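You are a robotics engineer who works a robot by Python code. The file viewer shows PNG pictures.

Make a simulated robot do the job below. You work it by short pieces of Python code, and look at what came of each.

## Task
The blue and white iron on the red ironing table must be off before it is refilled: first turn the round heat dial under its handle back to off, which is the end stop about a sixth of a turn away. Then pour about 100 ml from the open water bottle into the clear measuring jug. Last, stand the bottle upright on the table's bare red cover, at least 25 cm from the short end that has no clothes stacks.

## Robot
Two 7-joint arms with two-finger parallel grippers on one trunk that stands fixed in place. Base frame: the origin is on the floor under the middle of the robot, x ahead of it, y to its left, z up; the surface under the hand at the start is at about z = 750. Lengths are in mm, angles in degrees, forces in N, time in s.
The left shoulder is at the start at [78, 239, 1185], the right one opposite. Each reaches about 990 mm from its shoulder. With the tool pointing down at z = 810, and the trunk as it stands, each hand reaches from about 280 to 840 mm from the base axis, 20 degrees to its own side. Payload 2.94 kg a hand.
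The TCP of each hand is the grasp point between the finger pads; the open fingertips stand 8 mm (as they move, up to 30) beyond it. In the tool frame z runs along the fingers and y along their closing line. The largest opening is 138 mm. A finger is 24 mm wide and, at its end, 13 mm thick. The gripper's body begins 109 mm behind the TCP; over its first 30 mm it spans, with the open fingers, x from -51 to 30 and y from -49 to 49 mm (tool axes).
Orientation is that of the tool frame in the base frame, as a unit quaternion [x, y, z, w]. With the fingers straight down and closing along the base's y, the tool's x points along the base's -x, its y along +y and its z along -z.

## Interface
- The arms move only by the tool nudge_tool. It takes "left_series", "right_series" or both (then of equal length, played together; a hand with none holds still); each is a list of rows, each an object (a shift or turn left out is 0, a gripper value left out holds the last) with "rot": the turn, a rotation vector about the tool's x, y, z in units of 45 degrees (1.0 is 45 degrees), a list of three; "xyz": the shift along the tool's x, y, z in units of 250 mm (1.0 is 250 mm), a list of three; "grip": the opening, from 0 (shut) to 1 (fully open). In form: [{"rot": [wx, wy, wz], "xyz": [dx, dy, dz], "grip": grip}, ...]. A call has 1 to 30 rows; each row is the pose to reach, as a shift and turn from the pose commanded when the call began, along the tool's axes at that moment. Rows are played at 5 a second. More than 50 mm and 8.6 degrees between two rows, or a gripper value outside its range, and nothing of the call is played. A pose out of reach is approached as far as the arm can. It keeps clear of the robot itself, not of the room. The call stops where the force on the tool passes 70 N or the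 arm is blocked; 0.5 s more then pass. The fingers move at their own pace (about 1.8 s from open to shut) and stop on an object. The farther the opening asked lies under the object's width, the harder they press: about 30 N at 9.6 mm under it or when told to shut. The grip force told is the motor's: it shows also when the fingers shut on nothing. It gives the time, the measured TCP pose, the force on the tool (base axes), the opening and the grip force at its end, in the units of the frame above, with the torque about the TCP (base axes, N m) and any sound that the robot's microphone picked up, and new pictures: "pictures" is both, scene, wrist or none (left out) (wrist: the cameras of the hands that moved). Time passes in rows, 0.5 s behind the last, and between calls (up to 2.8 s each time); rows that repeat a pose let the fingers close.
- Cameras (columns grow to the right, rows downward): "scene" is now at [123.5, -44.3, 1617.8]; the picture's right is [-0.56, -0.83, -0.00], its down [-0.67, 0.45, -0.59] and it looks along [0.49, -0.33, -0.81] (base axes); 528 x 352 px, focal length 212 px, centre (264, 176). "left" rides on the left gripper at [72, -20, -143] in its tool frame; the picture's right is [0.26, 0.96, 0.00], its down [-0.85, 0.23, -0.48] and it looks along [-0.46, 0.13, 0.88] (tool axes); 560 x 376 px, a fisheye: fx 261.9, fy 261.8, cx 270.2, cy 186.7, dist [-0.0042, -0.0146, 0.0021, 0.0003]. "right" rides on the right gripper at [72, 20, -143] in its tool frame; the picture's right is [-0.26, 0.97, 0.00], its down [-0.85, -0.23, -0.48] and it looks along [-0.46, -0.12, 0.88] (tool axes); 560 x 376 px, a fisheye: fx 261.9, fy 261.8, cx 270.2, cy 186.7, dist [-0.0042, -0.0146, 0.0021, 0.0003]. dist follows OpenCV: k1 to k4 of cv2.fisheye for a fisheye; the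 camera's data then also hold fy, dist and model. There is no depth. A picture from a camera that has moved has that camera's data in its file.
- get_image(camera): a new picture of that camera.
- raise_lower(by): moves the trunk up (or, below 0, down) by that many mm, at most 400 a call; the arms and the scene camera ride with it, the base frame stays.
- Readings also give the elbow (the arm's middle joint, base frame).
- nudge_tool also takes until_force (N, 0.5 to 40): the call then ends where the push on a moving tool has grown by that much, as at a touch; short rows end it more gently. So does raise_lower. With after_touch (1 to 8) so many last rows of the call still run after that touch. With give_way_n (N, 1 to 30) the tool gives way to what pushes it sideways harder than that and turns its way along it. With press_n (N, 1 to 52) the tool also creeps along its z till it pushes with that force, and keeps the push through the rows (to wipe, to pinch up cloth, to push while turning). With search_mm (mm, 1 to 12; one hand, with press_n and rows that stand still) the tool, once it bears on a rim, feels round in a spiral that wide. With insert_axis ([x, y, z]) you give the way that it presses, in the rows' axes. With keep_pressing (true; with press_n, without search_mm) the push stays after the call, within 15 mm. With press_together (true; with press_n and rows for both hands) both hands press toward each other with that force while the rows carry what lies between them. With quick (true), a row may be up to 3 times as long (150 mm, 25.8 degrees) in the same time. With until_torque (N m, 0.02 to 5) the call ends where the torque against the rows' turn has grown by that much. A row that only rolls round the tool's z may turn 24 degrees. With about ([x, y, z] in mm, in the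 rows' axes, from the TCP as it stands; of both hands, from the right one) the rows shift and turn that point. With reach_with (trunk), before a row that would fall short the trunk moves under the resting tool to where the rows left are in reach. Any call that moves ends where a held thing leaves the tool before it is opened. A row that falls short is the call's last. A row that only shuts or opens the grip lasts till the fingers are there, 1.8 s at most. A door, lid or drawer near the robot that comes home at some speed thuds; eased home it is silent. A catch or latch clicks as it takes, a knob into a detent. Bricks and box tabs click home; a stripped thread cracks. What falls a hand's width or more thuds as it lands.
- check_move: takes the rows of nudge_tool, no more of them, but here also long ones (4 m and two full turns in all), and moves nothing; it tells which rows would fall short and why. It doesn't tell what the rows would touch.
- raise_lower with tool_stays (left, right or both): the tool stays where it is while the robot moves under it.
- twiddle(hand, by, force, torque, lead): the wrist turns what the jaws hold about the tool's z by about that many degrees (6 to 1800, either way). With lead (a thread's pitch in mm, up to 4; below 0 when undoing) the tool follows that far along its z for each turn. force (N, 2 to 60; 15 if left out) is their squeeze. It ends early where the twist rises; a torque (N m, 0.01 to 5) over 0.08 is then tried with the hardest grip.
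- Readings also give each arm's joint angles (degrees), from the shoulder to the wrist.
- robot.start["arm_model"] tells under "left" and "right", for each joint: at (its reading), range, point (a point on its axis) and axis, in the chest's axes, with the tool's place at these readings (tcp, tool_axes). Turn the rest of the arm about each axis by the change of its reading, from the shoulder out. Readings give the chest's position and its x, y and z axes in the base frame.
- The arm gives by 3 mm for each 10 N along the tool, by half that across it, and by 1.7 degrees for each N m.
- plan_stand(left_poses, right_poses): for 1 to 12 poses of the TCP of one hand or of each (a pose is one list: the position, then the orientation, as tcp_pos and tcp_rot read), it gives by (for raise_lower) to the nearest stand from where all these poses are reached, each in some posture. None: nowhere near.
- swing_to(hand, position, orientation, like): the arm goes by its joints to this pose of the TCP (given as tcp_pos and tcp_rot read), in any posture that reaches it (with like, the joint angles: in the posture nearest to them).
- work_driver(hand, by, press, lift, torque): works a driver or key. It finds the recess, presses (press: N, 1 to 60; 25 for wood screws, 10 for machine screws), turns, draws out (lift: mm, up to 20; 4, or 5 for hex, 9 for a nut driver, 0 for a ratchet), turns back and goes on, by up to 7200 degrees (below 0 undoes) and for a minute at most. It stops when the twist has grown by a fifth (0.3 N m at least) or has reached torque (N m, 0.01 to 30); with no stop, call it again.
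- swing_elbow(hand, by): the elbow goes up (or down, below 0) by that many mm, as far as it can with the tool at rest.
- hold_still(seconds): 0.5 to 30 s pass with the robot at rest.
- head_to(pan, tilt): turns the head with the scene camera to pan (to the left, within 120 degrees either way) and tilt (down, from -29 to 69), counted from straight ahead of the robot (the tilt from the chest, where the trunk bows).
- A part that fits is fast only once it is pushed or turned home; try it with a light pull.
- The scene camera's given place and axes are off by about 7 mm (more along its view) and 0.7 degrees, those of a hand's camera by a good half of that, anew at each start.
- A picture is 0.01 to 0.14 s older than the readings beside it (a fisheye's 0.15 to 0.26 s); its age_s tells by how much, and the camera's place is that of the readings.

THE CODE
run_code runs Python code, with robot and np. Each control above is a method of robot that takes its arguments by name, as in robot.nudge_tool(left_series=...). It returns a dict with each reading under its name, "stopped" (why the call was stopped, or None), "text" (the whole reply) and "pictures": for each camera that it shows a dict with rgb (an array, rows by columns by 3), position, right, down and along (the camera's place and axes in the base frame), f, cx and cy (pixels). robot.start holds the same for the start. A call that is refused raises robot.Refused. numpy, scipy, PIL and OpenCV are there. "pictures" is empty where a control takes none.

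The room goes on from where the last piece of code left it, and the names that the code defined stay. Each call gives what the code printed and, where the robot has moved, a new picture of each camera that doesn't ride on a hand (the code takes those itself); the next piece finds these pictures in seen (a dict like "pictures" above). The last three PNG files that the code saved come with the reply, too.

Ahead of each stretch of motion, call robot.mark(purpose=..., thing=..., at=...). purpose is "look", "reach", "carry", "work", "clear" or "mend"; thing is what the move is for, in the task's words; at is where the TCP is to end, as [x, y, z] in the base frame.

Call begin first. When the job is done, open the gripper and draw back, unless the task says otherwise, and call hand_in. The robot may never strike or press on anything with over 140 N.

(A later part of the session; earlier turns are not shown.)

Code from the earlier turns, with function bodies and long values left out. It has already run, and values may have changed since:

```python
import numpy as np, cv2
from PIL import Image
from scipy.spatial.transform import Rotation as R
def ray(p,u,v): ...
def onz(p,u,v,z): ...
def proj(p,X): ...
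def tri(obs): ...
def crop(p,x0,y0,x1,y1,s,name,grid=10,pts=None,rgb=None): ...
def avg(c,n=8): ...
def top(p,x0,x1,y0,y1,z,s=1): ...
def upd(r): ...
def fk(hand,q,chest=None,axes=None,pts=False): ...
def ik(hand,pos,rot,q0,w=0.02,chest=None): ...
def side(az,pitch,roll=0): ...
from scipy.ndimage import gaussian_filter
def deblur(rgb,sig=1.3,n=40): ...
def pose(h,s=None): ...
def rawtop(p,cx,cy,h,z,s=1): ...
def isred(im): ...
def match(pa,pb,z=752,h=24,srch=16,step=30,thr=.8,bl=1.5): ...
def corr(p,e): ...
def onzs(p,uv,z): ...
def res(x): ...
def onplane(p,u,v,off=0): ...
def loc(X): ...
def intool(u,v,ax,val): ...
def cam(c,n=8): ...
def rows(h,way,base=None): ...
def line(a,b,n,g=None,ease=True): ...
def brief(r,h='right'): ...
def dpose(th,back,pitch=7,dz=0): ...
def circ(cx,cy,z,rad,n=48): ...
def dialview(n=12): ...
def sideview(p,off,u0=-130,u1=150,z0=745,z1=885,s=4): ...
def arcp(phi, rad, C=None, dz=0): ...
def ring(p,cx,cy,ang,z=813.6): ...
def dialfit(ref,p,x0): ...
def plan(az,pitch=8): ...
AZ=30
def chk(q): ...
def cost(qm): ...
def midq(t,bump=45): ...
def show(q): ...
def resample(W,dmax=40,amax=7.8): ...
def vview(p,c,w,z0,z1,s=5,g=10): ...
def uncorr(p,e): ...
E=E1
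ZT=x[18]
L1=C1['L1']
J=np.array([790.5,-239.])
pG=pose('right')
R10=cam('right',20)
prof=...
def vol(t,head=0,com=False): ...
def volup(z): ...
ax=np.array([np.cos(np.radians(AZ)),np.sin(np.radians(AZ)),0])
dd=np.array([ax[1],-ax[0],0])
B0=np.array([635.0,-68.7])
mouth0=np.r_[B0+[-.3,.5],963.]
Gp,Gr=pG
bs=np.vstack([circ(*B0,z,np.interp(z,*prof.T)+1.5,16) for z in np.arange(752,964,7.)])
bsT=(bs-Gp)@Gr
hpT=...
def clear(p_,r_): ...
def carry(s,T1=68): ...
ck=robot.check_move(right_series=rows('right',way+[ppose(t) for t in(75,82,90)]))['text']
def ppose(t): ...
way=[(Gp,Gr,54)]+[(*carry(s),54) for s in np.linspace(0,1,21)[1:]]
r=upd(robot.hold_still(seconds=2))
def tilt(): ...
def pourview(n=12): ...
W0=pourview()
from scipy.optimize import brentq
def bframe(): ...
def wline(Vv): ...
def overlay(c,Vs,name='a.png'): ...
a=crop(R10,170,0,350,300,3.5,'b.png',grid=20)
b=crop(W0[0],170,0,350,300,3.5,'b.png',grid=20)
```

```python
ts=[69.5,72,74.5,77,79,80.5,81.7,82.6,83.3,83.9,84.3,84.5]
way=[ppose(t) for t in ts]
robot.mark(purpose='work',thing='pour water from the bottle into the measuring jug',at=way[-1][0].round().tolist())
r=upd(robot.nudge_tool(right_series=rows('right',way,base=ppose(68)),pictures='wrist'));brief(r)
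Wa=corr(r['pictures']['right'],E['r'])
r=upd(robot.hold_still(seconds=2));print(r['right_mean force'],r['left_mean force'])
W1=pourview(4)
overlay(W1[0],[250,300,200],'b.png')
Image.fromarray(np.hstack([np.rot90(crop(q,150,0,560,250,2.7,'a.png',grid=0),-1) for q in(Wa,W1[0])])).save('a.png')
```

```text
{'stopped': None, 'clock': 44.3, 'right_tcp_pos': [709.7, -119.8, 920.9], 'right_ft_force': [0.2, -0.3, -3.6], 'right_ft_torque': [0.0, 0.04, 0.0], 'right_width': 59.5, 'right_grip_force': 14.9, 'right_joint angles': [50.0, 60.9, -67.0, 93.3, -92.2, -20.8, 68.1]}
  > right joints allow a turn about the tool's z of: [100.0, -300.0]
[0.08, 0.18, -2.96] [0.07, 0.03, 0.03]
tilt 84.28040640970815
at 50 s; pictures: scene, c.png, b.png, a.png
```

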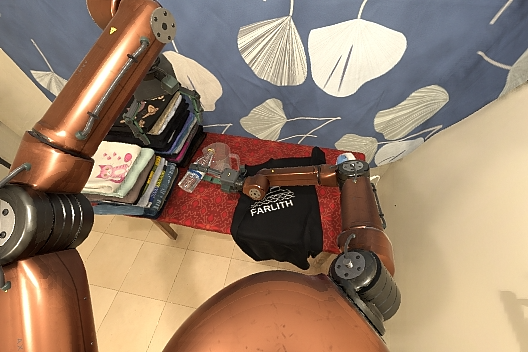

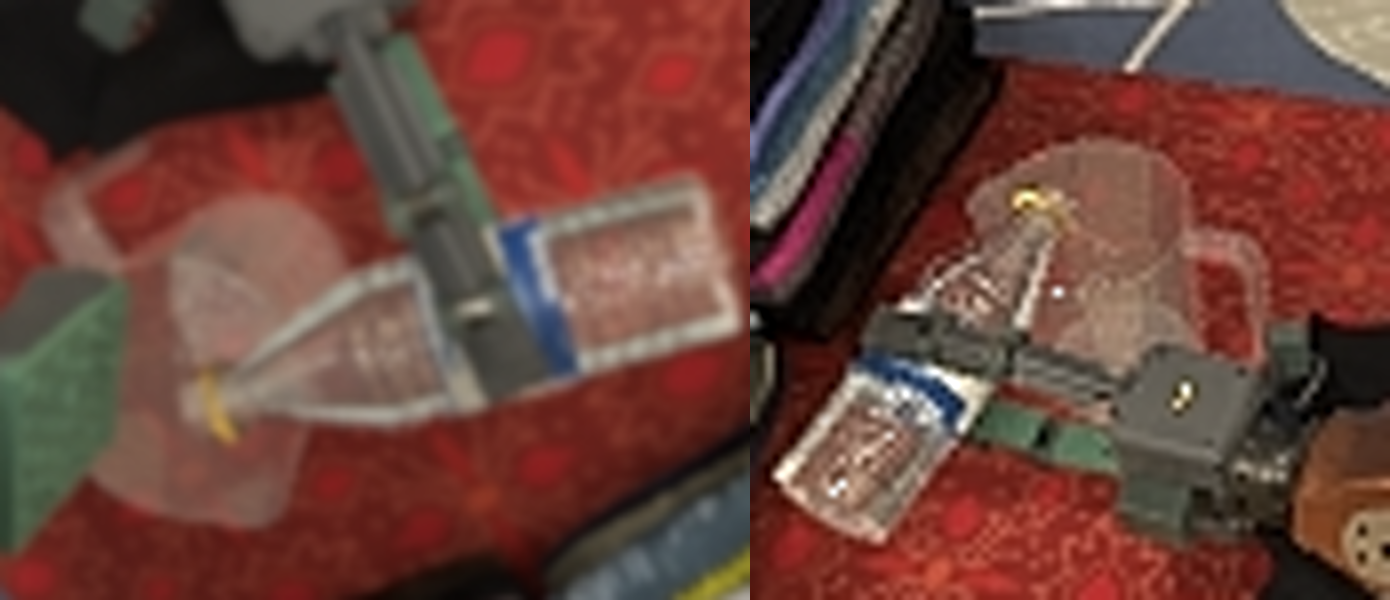

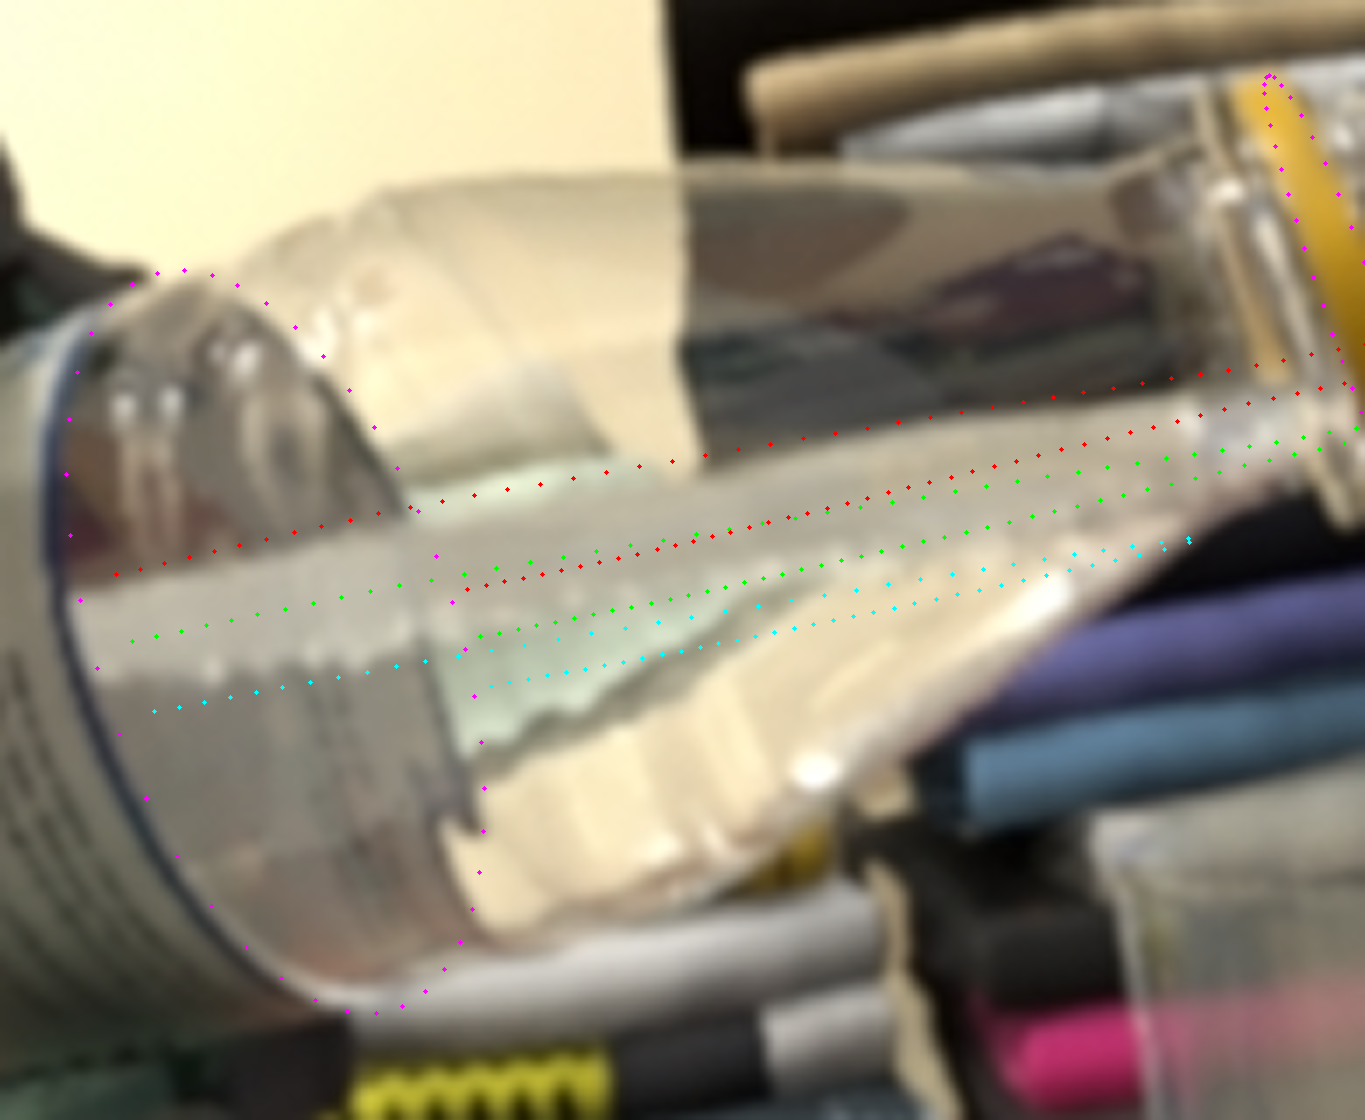

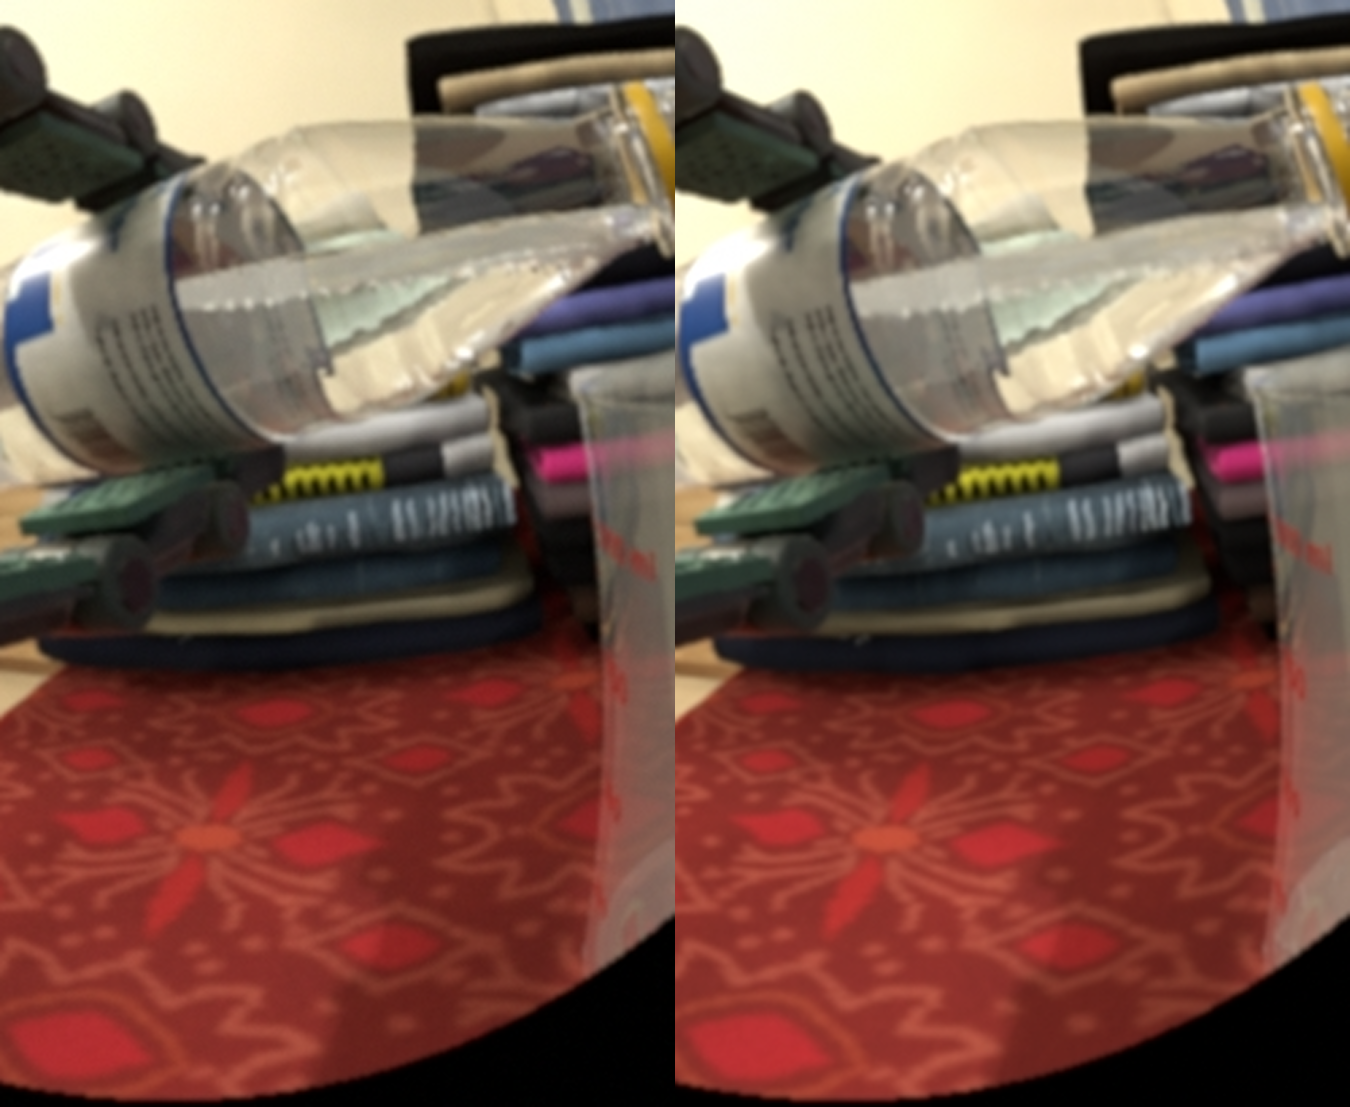

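```python
from scipy.ndimage import map_coordinates
def nearline(Vv,zs):
    m,a,up,sd=bframe();t=np.arccos(a[2]);h=brentq(lambda h:vol(np.degrees(t),h)-Vv,-200,50)
    lev=963*np.cos(t)-11*np.sin(t)+h;r_=np.interp(zs,*prof.T);d=(lev-zs*np.cos(t))/np.sin(t)
    s_=-np.sign(sd@ax)
    return m+(zs-963)[:,None]*a+d[:,None]*up+(s_*np.sqrt(np.maximum(r_*r_-d*d,0)))[:,None]*sd
def level(c):
    zs=np.r_[np.arange(865,870,1.),np.arange(912,936,1.)];Vs=np.arange(150,331,2.);g=c['rgb'].mean(2)
    I=np.array([(lambda uv:map_coordinates(g,[uv[:,1],uv[:,0]],order=1).mean())(proj(c,nearline(v,zs))) for v in Vs])
    d=-np.gradient(gaussian_filter(I,1.5));i=d.argmax();return Vs[i],round(d[i],1)
print(level(Wa),level(W1[0]),np.degrees(np.arccos(bframe()[1][2])),vol(np.degrees(np.arccos(bframe()[1][2]))))
```

```text
(np.float64(292.0), np.float64(12.2)) (np.float64(292.0), np.float64(12.8)) 84.01530251712694 256.9968635209434
at 50 s; pictures: none, as the robot has not moved
```

```python
W2=pourview(12);print(level(W2[0]))
Image.fromarray(np.hstack([crop(q[1],165,110,225,190,8,'c.png',grid=0) for q in(W0,W1,W2)])).save('c.png')
Image.fromarray(np.hstack([vview(q,J,65,710,830,4)[:,:330] for q in(W0[0],Wa,W1[0],W2[0])])).save('b.png')
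overlay(W2[0],[260,300,280],'a.png')
```

```text
tilt 84.28040640970815
(np.float64(278.0), np.float64(13.0))
at 58 s; pictures: c.png, b.png, a.png
```

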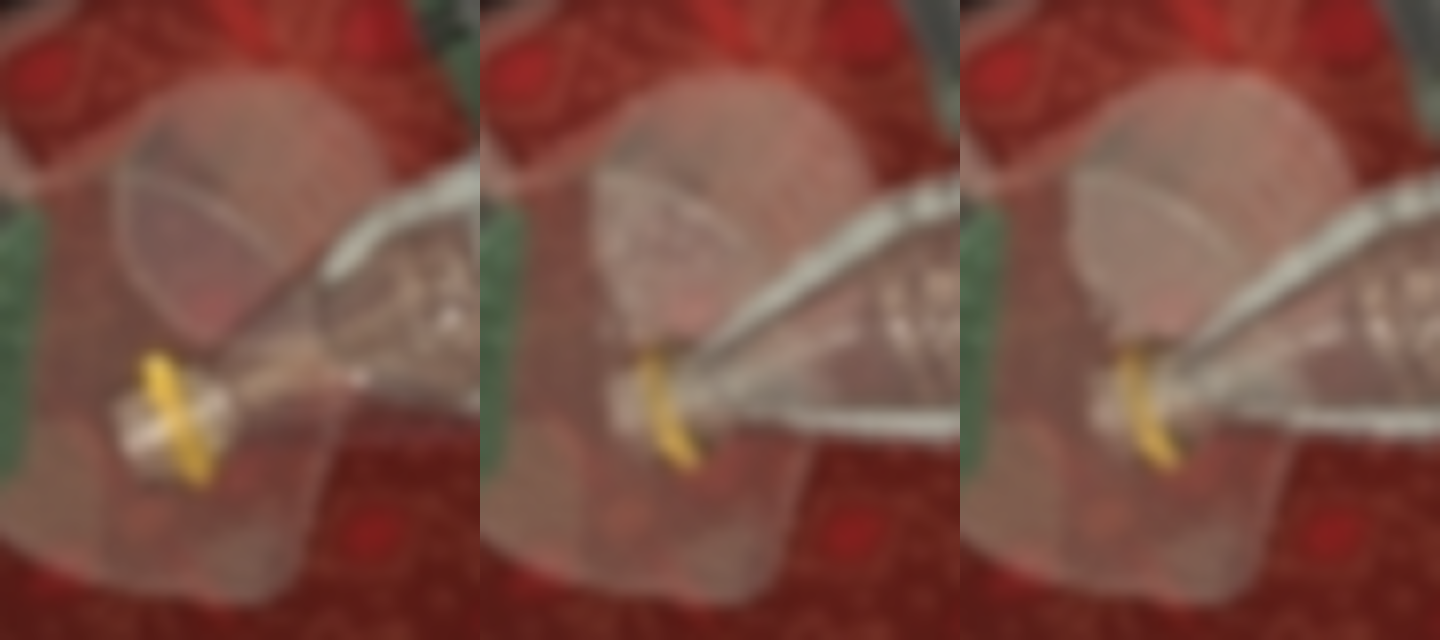

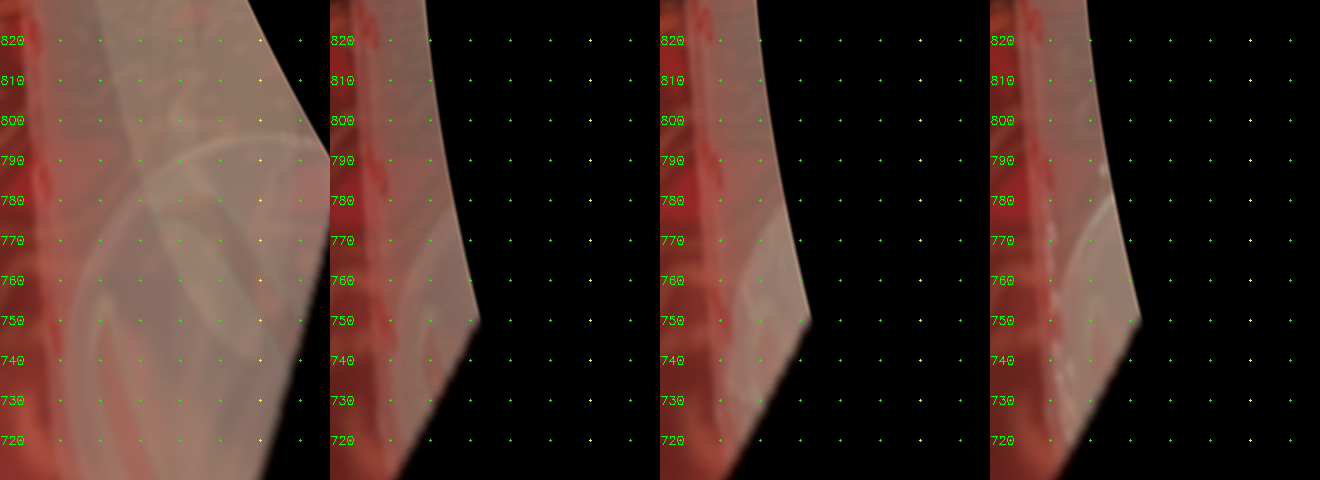

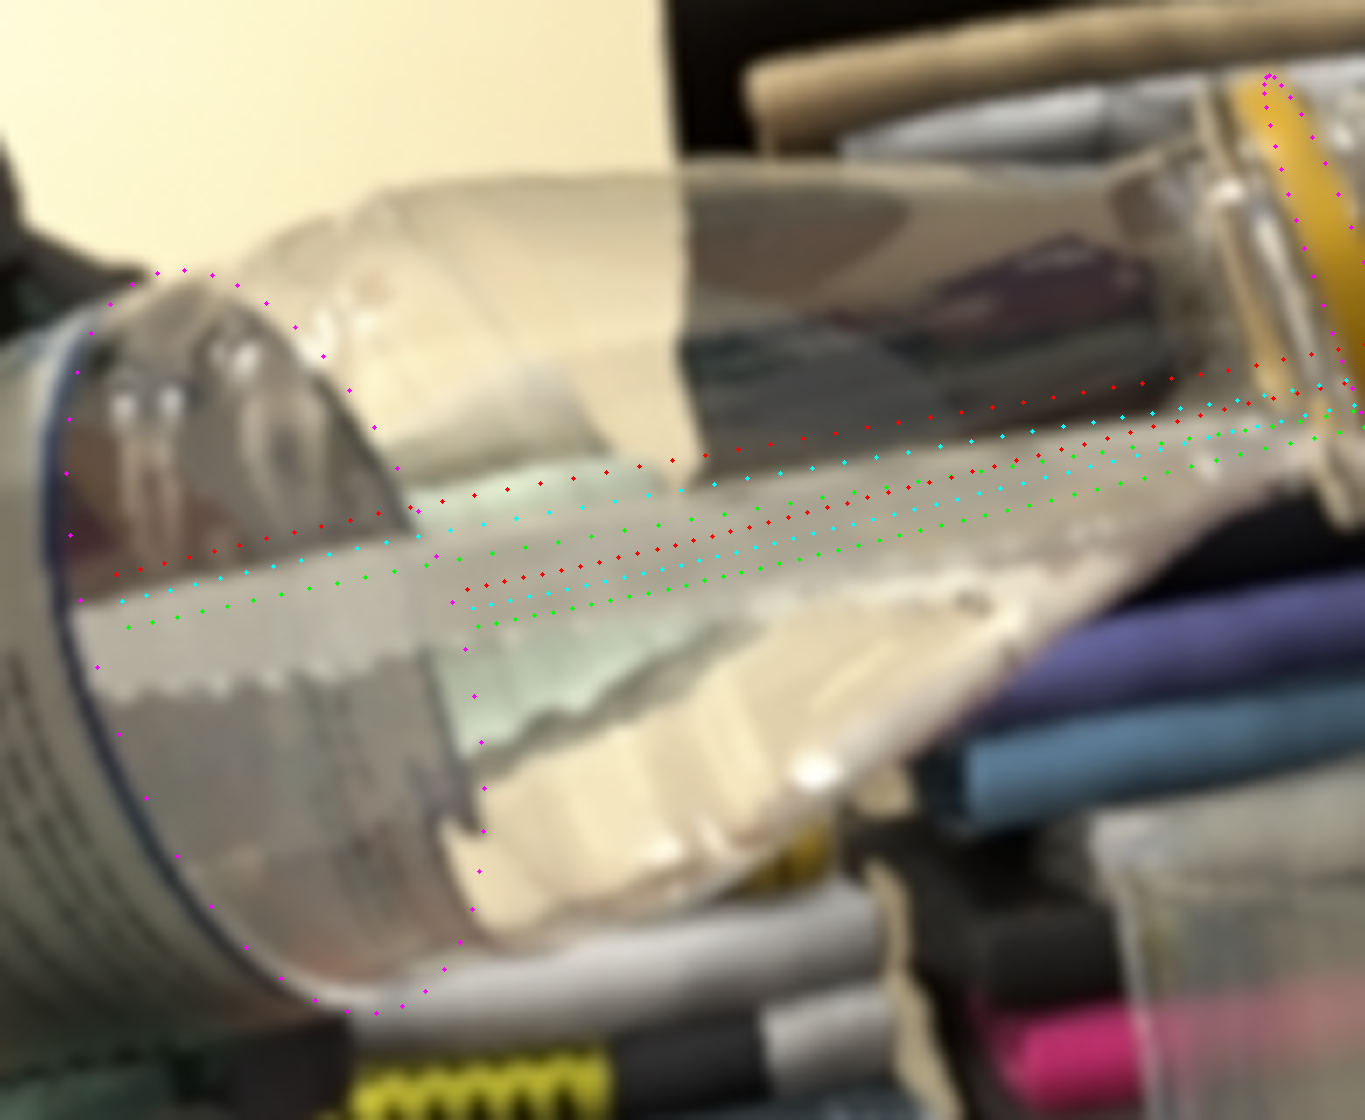

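```python
way=[ppose(t) for t in(85.2,86.3,87.4,88.3,88.8,89)]
r=upd(robot.nudge_tool(right_series=rows('right',way,base=ppose(84.5))));t0=r['clock']
log=[];dt=1.0
try:
    while True:
        r=upd(robot.hold_still(seconds=dt));c=corr(robot.get_image(camera='right')['pictures']['right'],E['r']);v,qv=level(c)
        log.append((r['clock'],float(v),float(qv),r['right_mean force'][2]))
        if v<=205 or r['clock']-t0>12: break
        dt=1.0 if v>222 else .5
finally:
    way=[ppose(t) for t in(87,83.5,79,74.5,71,68.7,68)]
    r=upd(robot.nudge_tool(right_series=rows('right',way,base=ppose(89))));brief(r)
print(log)
r=upd(robot.hold_still(seconds=2));print(r['right_mean force'],r['left_mean force'])
W3=pourview(8);overlay(W3[0],[200,220,180],'a.png')
Image.fromarray(np.hstack([vview(q,J,65,690,840,6)[:,:560] for q in(W0[0],W3[0])])).save('b.png');print(W3[0]['position'])
```

```text
{'stopped': None, 'clock': 67.2, 'right_tcp_pos': [713.5, -128.6, 903.5], 'right_ft_force': [-0.9, -0.6, -1.4], 'right_ft_torque': [-0.07, -0.08, 0.0], 'right_width': 59.5, 'right_grip_force': 14.2, 'right_joint angles': [50.3, 61.0, -68.1, 91.7, -92.9, -19.9, 53.7]}
  > right joints allow a turn about the tool's z of: [120.0, -280.0]
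[(62.0, 234.0, 13.7, -2.66), (63.4, 216.0, 12.5, -2.45), (64.3, 208.0, 13.8, -2.48), (65.2, 204.0, 13.9, -2.12)]
[-0.01, -0.07, -2.29] [-0.1, 0.08, 0.19]
tilt 68.14858195376577
[ 651.63709813 -273.89943628  921.13535544]
at 69 s; pictures: scene, c.png, a.png, b.png
```

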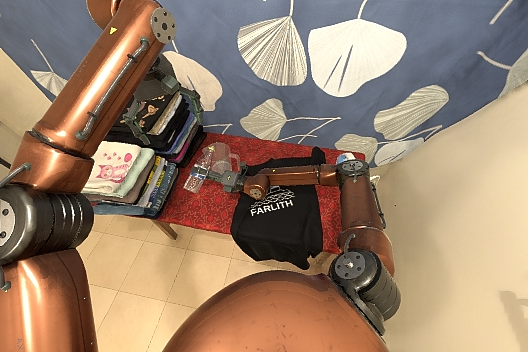

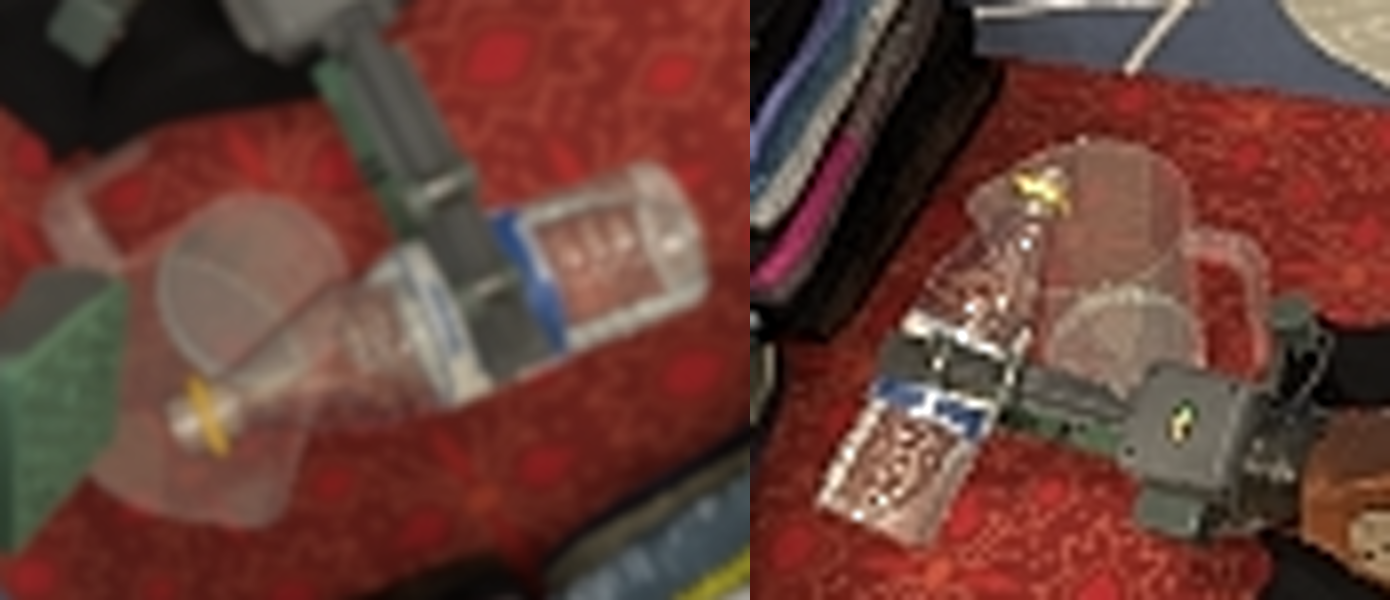

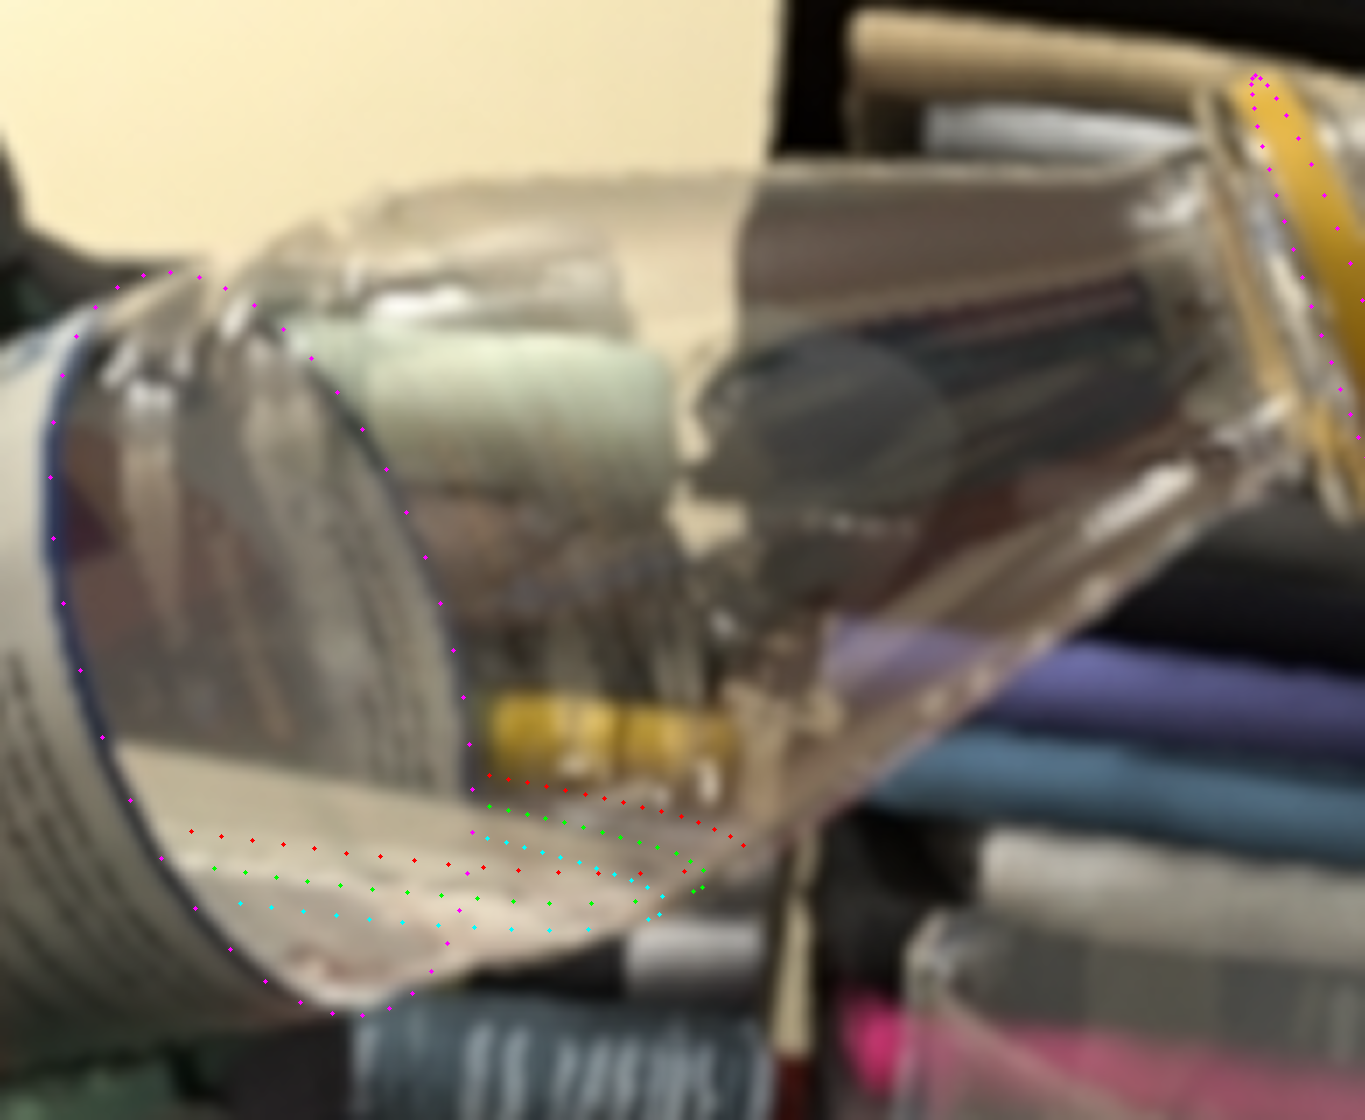

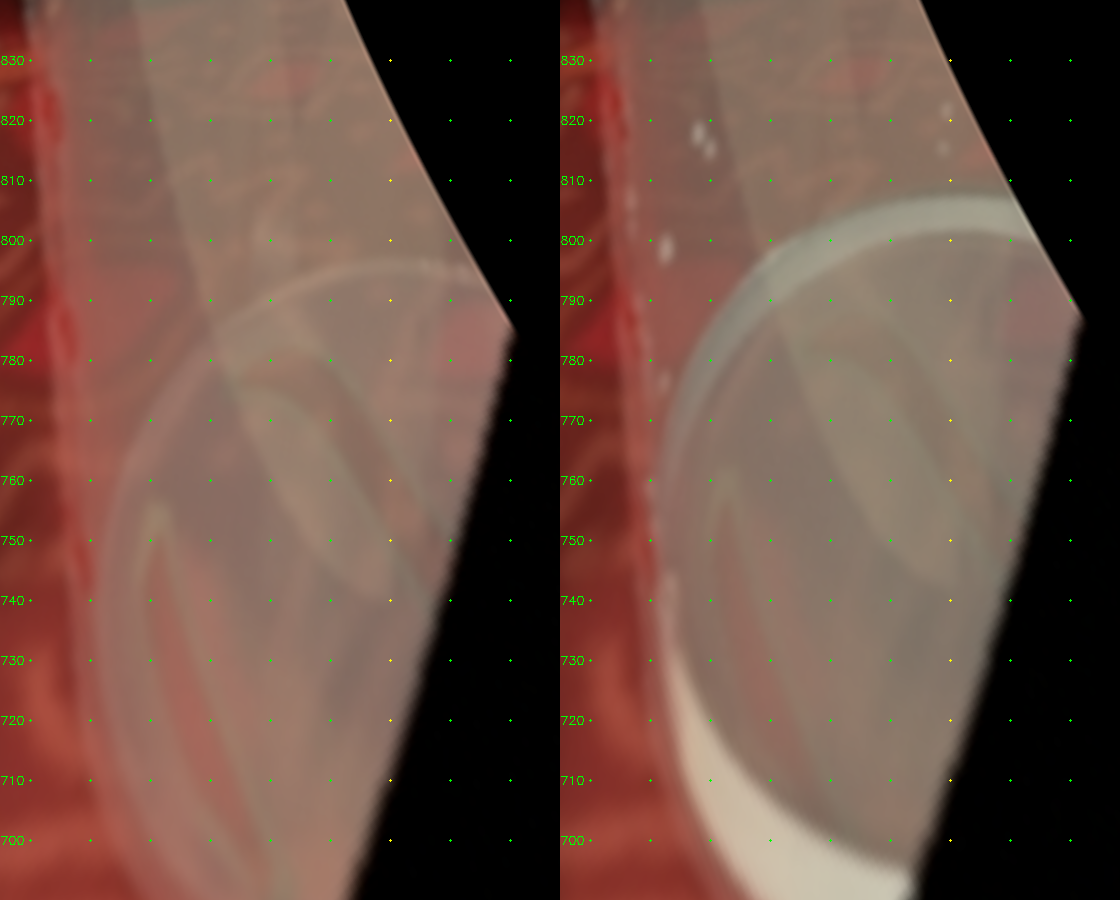

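```python
sh=np.array([22,-14,0.]);Pe=Gp+sh
sm=lambda u:(lambda v:v*v*(3-2*v))(np.clip(u,0,1))
P1,_=ppose(68);Ph=Pe+[0,0,7]
def back(s):
    s=1-s;Q=R.from_rotvec(ax*np.radians(68*sm((s-.1)/.9))).as_matrix()
    return Ph+(P1-Ph)*np.array([sm((s-.08)/.85),sm((s-.08)/.85),sm(s/.45)]),Q@Gr
way=[back(s) for s in np.linspace(0,1,19)[1:]]
cl=[clear(*w) for w in way];print(cl);assert min(min(c_[0],c_[2]) for c_ in cl)>=9 and min(c_[1] for c_ in cl)>=6
robot.mark(purpose='carry',thing='water bottle',at=Pe.round().tolist())
r=upd(robot.nudge_tool(right_series=rows('right',way,base=ppose(68))));brief(r)
r=upd(robot.nudge_tool(right_series=rows('right',[(Pe+[0,0,z],Gr) for z in(4.5,2.5,1,-.5,-1.5,-2.5)]),until_force=3.5));brief(r);print(Pe,tilt())
c=cam('right',8);crop(c,0,0,560,376,2.5,'a.png',grid=0)
```

```text
[[11, 91, 32, 92], [13, 89, 35, 91], [17, 85, 41, 91], [23, 80, 42, 90], [31, 75, 44, 90], [39, 71, 46, 90], [48, 66, 49, 91], [59, 63, 53, 93], [69, 61, 57, 96], [79, 59, 62, 99], [88, 56, 67, 99], [95, 50, 73, 96], [101, 42, 78, 90], [106, 33, 83, 83], [110, 24, 87, 75], [113, 15, 88, 67], [113, 9, 89, 60], [113, 7, 89, 58]]
{'stopped': None, 'clock': 73.4, 'right_tcp_pos': [646.7, -87.9, 845.1], 'right_ft_force': [0.8, -0.6, -2.3], 'right_ft_torque': [-0.02, 0.03, 0.0], 'right_width': 59.5, 'right_grip_force': 14.6, 'right_joint angles': [55.4, 57.5, -91.1, 104.0, -57.5, -44.4, -48.7]}
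  > right joints allow a turn about the tool's z of: [360.0, -150.0]
{'stopped': None, 'clock': 74.9, 'right_tcp_pos': [650.5, -87.0, 839.4], 'right_ft_force': [-0.1, -0.1, 0.7], 'right_ft_torque': [0.03, 0.08, 0.02], 'right_width': 59.5, 'right_grip_force': 14.0, 'right_joint angles': [55.1, 56.5, -91.0, 102.3, -58.6, -44.1, -48.0]}
  > right joints allow a turn about the tool's z of: [360.0, -150.0]
[649.6 -87.7 839.1] 0.1832766988488955
at 75 s; pictures: scene, a.png
```

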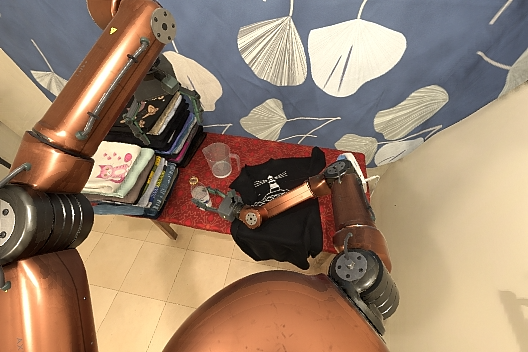

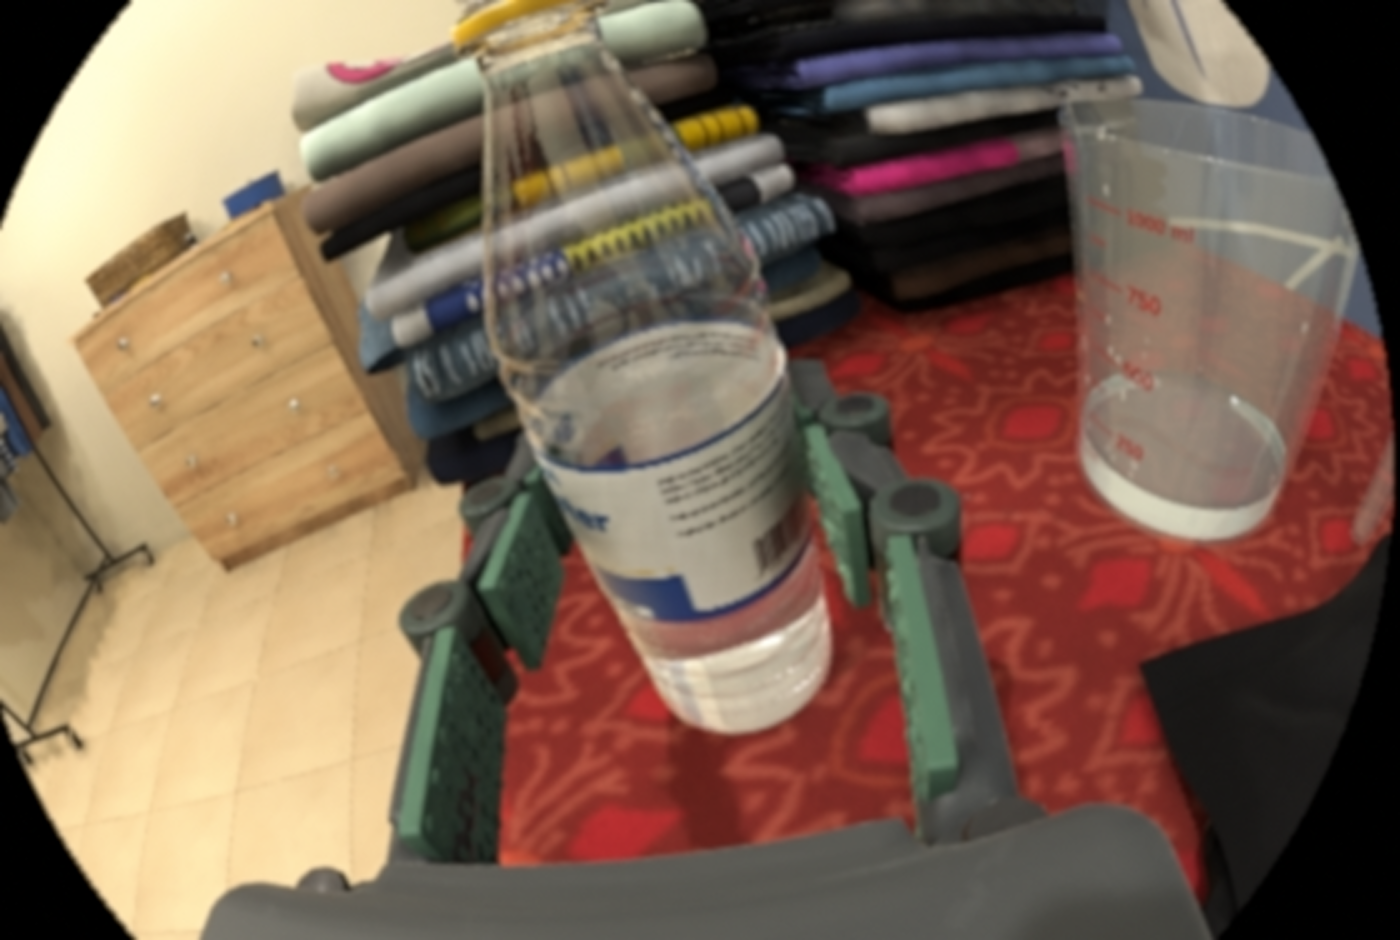

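```python
c=cam('right',20);d=dict(c);d['rgb']=deblur(c['rgb'],1.2,20)
a0=np.arctan2(*(c['position'][:2]-J)[::-1]);s_=6
A,Z=np.meshgrid(a0+np.radians(np.arange(-80,40,.15)),np.arange(900,740,-1/s_))
Rr=np.interp(Z,[752,895],[47.5,59.5])
uv=proj(c,np.stack([(J[0]+Rr*np.cos(A)).ravel(),(J[1]+Rr*np.sin(A)).ravel(),Z.ravel()],1)).astype(np.float32)
im=cv2.remap(d['rgb'],uv[:,0].reshape(A.shape),uv[:,1].reshape(A.shape),cv2.INTER_CUBIC)
for z in range(745,900,5):cv2.putText(im,'- %d'%z,(0,(900-z)*s_+4),0,.4,(0,255,0),1)
Image.fromarray(im).save('a.png')
```

```text
at 75 s; pictures: a.png
```

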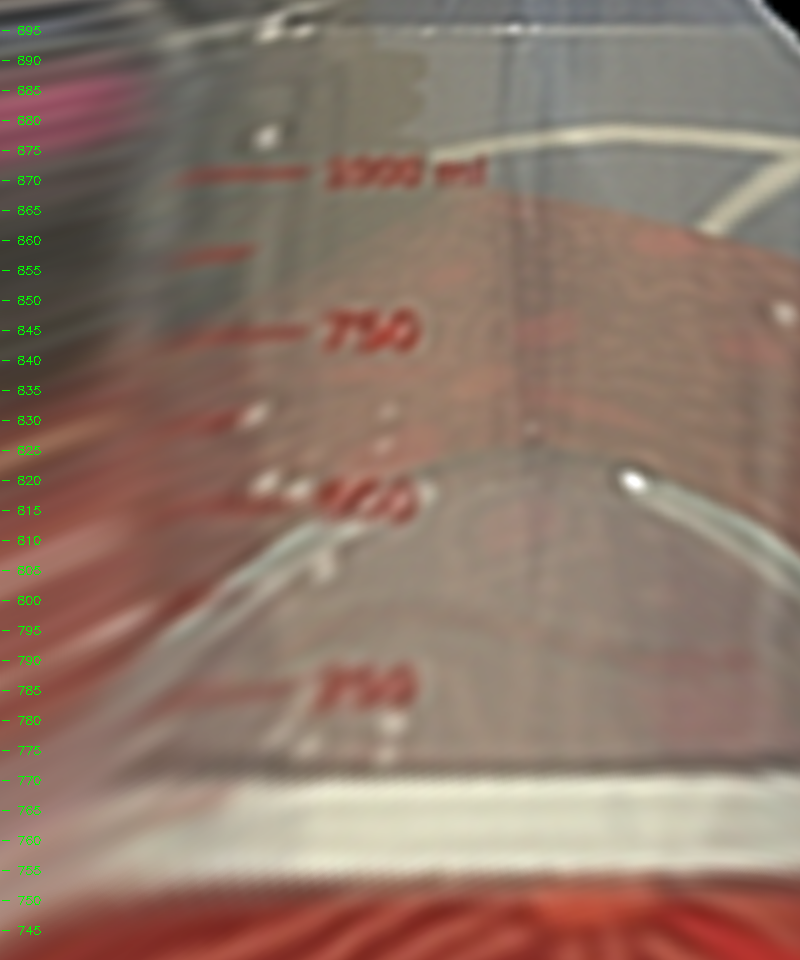

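```python
p,rr=pose('right');T=(p-140*rr[:,2]+[0,0,30],rr)
way=[(p,rr,95)]+line((p,rr),T,7,g=110)
robot.mark(purpose='clear',thing='water bottle',at=T[0].round().tolist())
r=upd(robot.nudge_tool(right_series=rows('right',way)));brief(r)
c=cam('right',16);l=cam('left',8);s_=cam('scene',8)
crop(c,0,0,560,376,2.5,'a.png',grid=0);crop(s_,130,110,400,280,5,'b.png',grid=0)
Image.fromarray(np.hstack([crop(q,140,50,330,210,4,'c.png',grid=0) for q in(L1,l)])).save('c.png')
print('distance from the short end',((B0+sh[:2])@[1,1]+474)/2**.5)
```

```text
{'stopped': None, 'clock': 77.8, 'right_tcp_pos': [531.0, -158.2, 886.0], 'right_ft_force': [-0.8, 0.1, 0.7], 'right_ft_torque': [0.01, 0.03, 0.02], 'right_width': 110.3, 'right_grip_force': 0.1, 'right_joint angles': [48.9, 75.1, -94.1, 124.6, -65.2, -50.5, -49.3]}
  > right joints allow a turn about the tool's z of: [360.0, -130.0]
distance from the short end 741.2600387178577
at 78 s; pictures: scene, a.png, b.png, c.png
```

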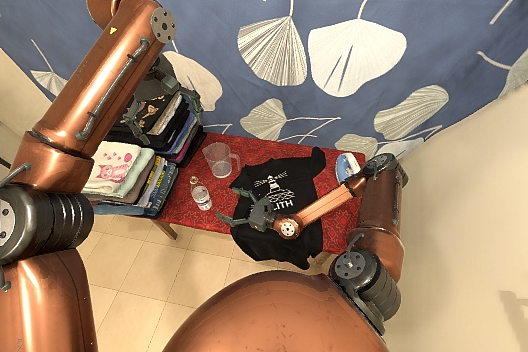

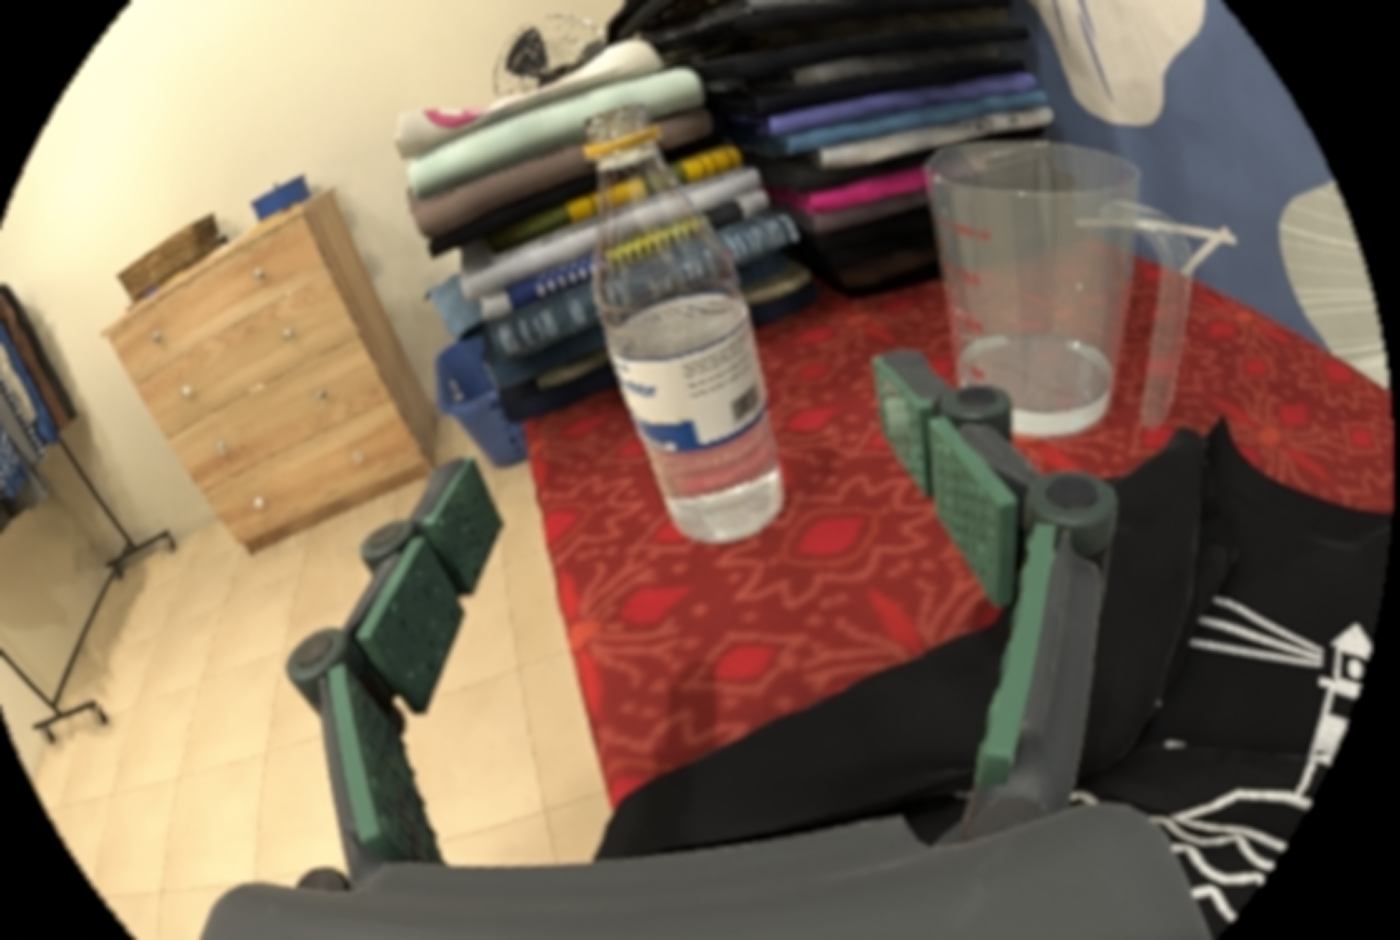

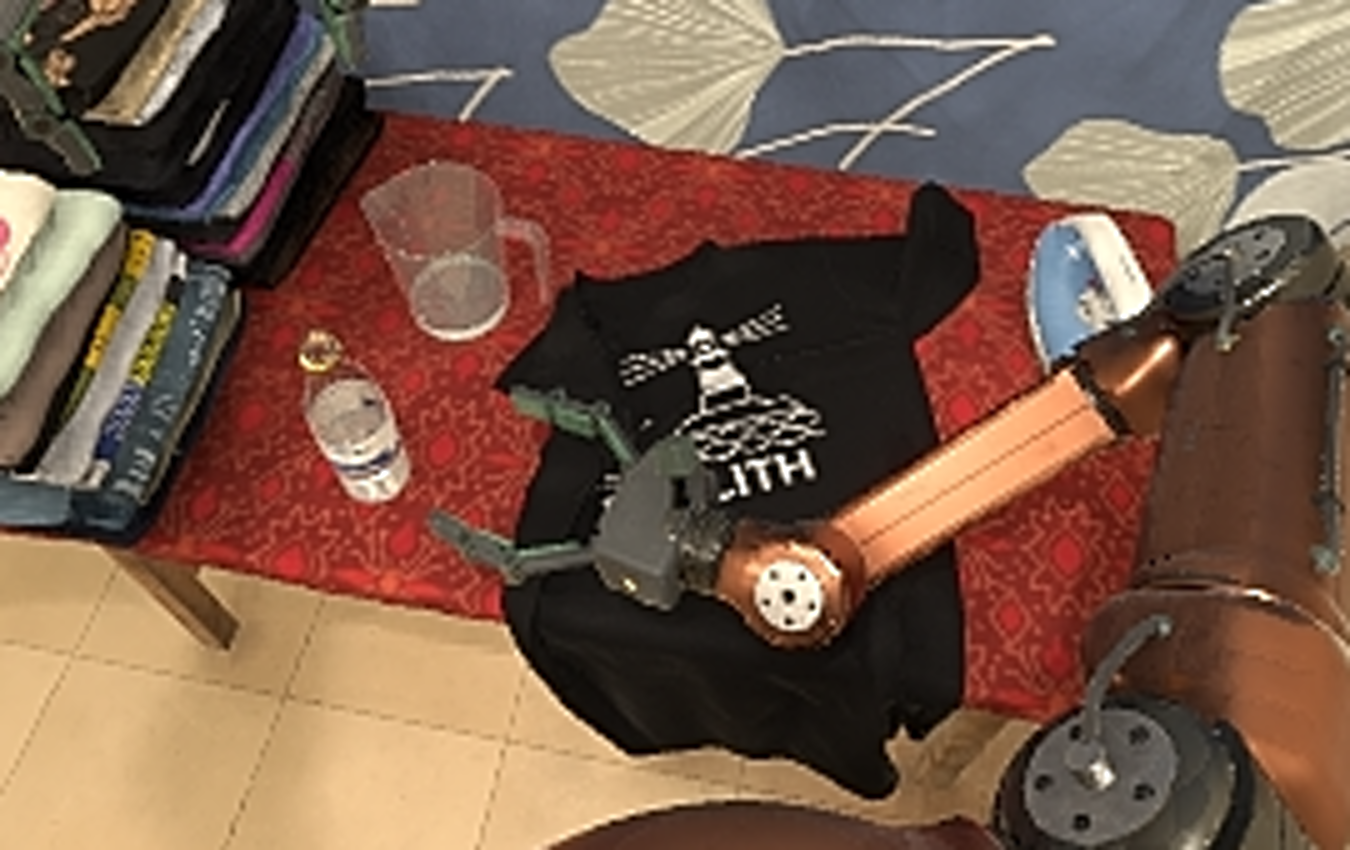

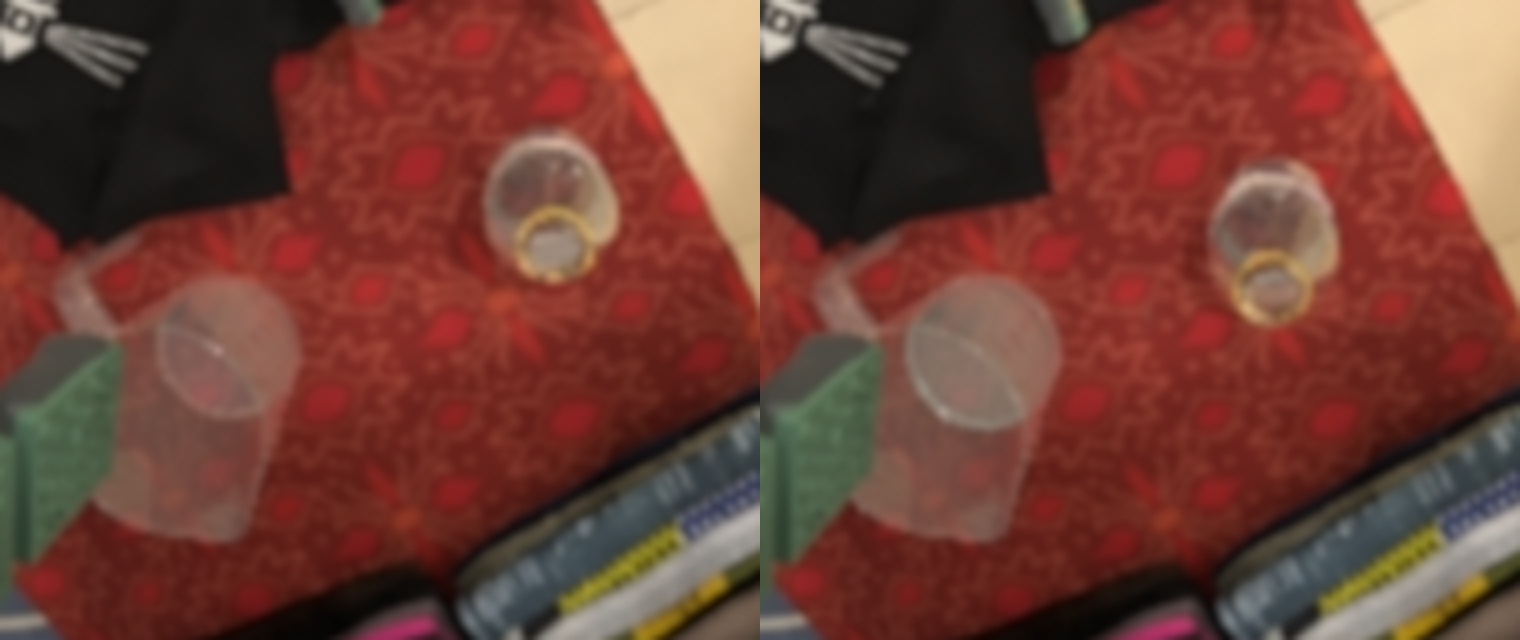

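Request:
hand_in()

```text
Handed in.
```

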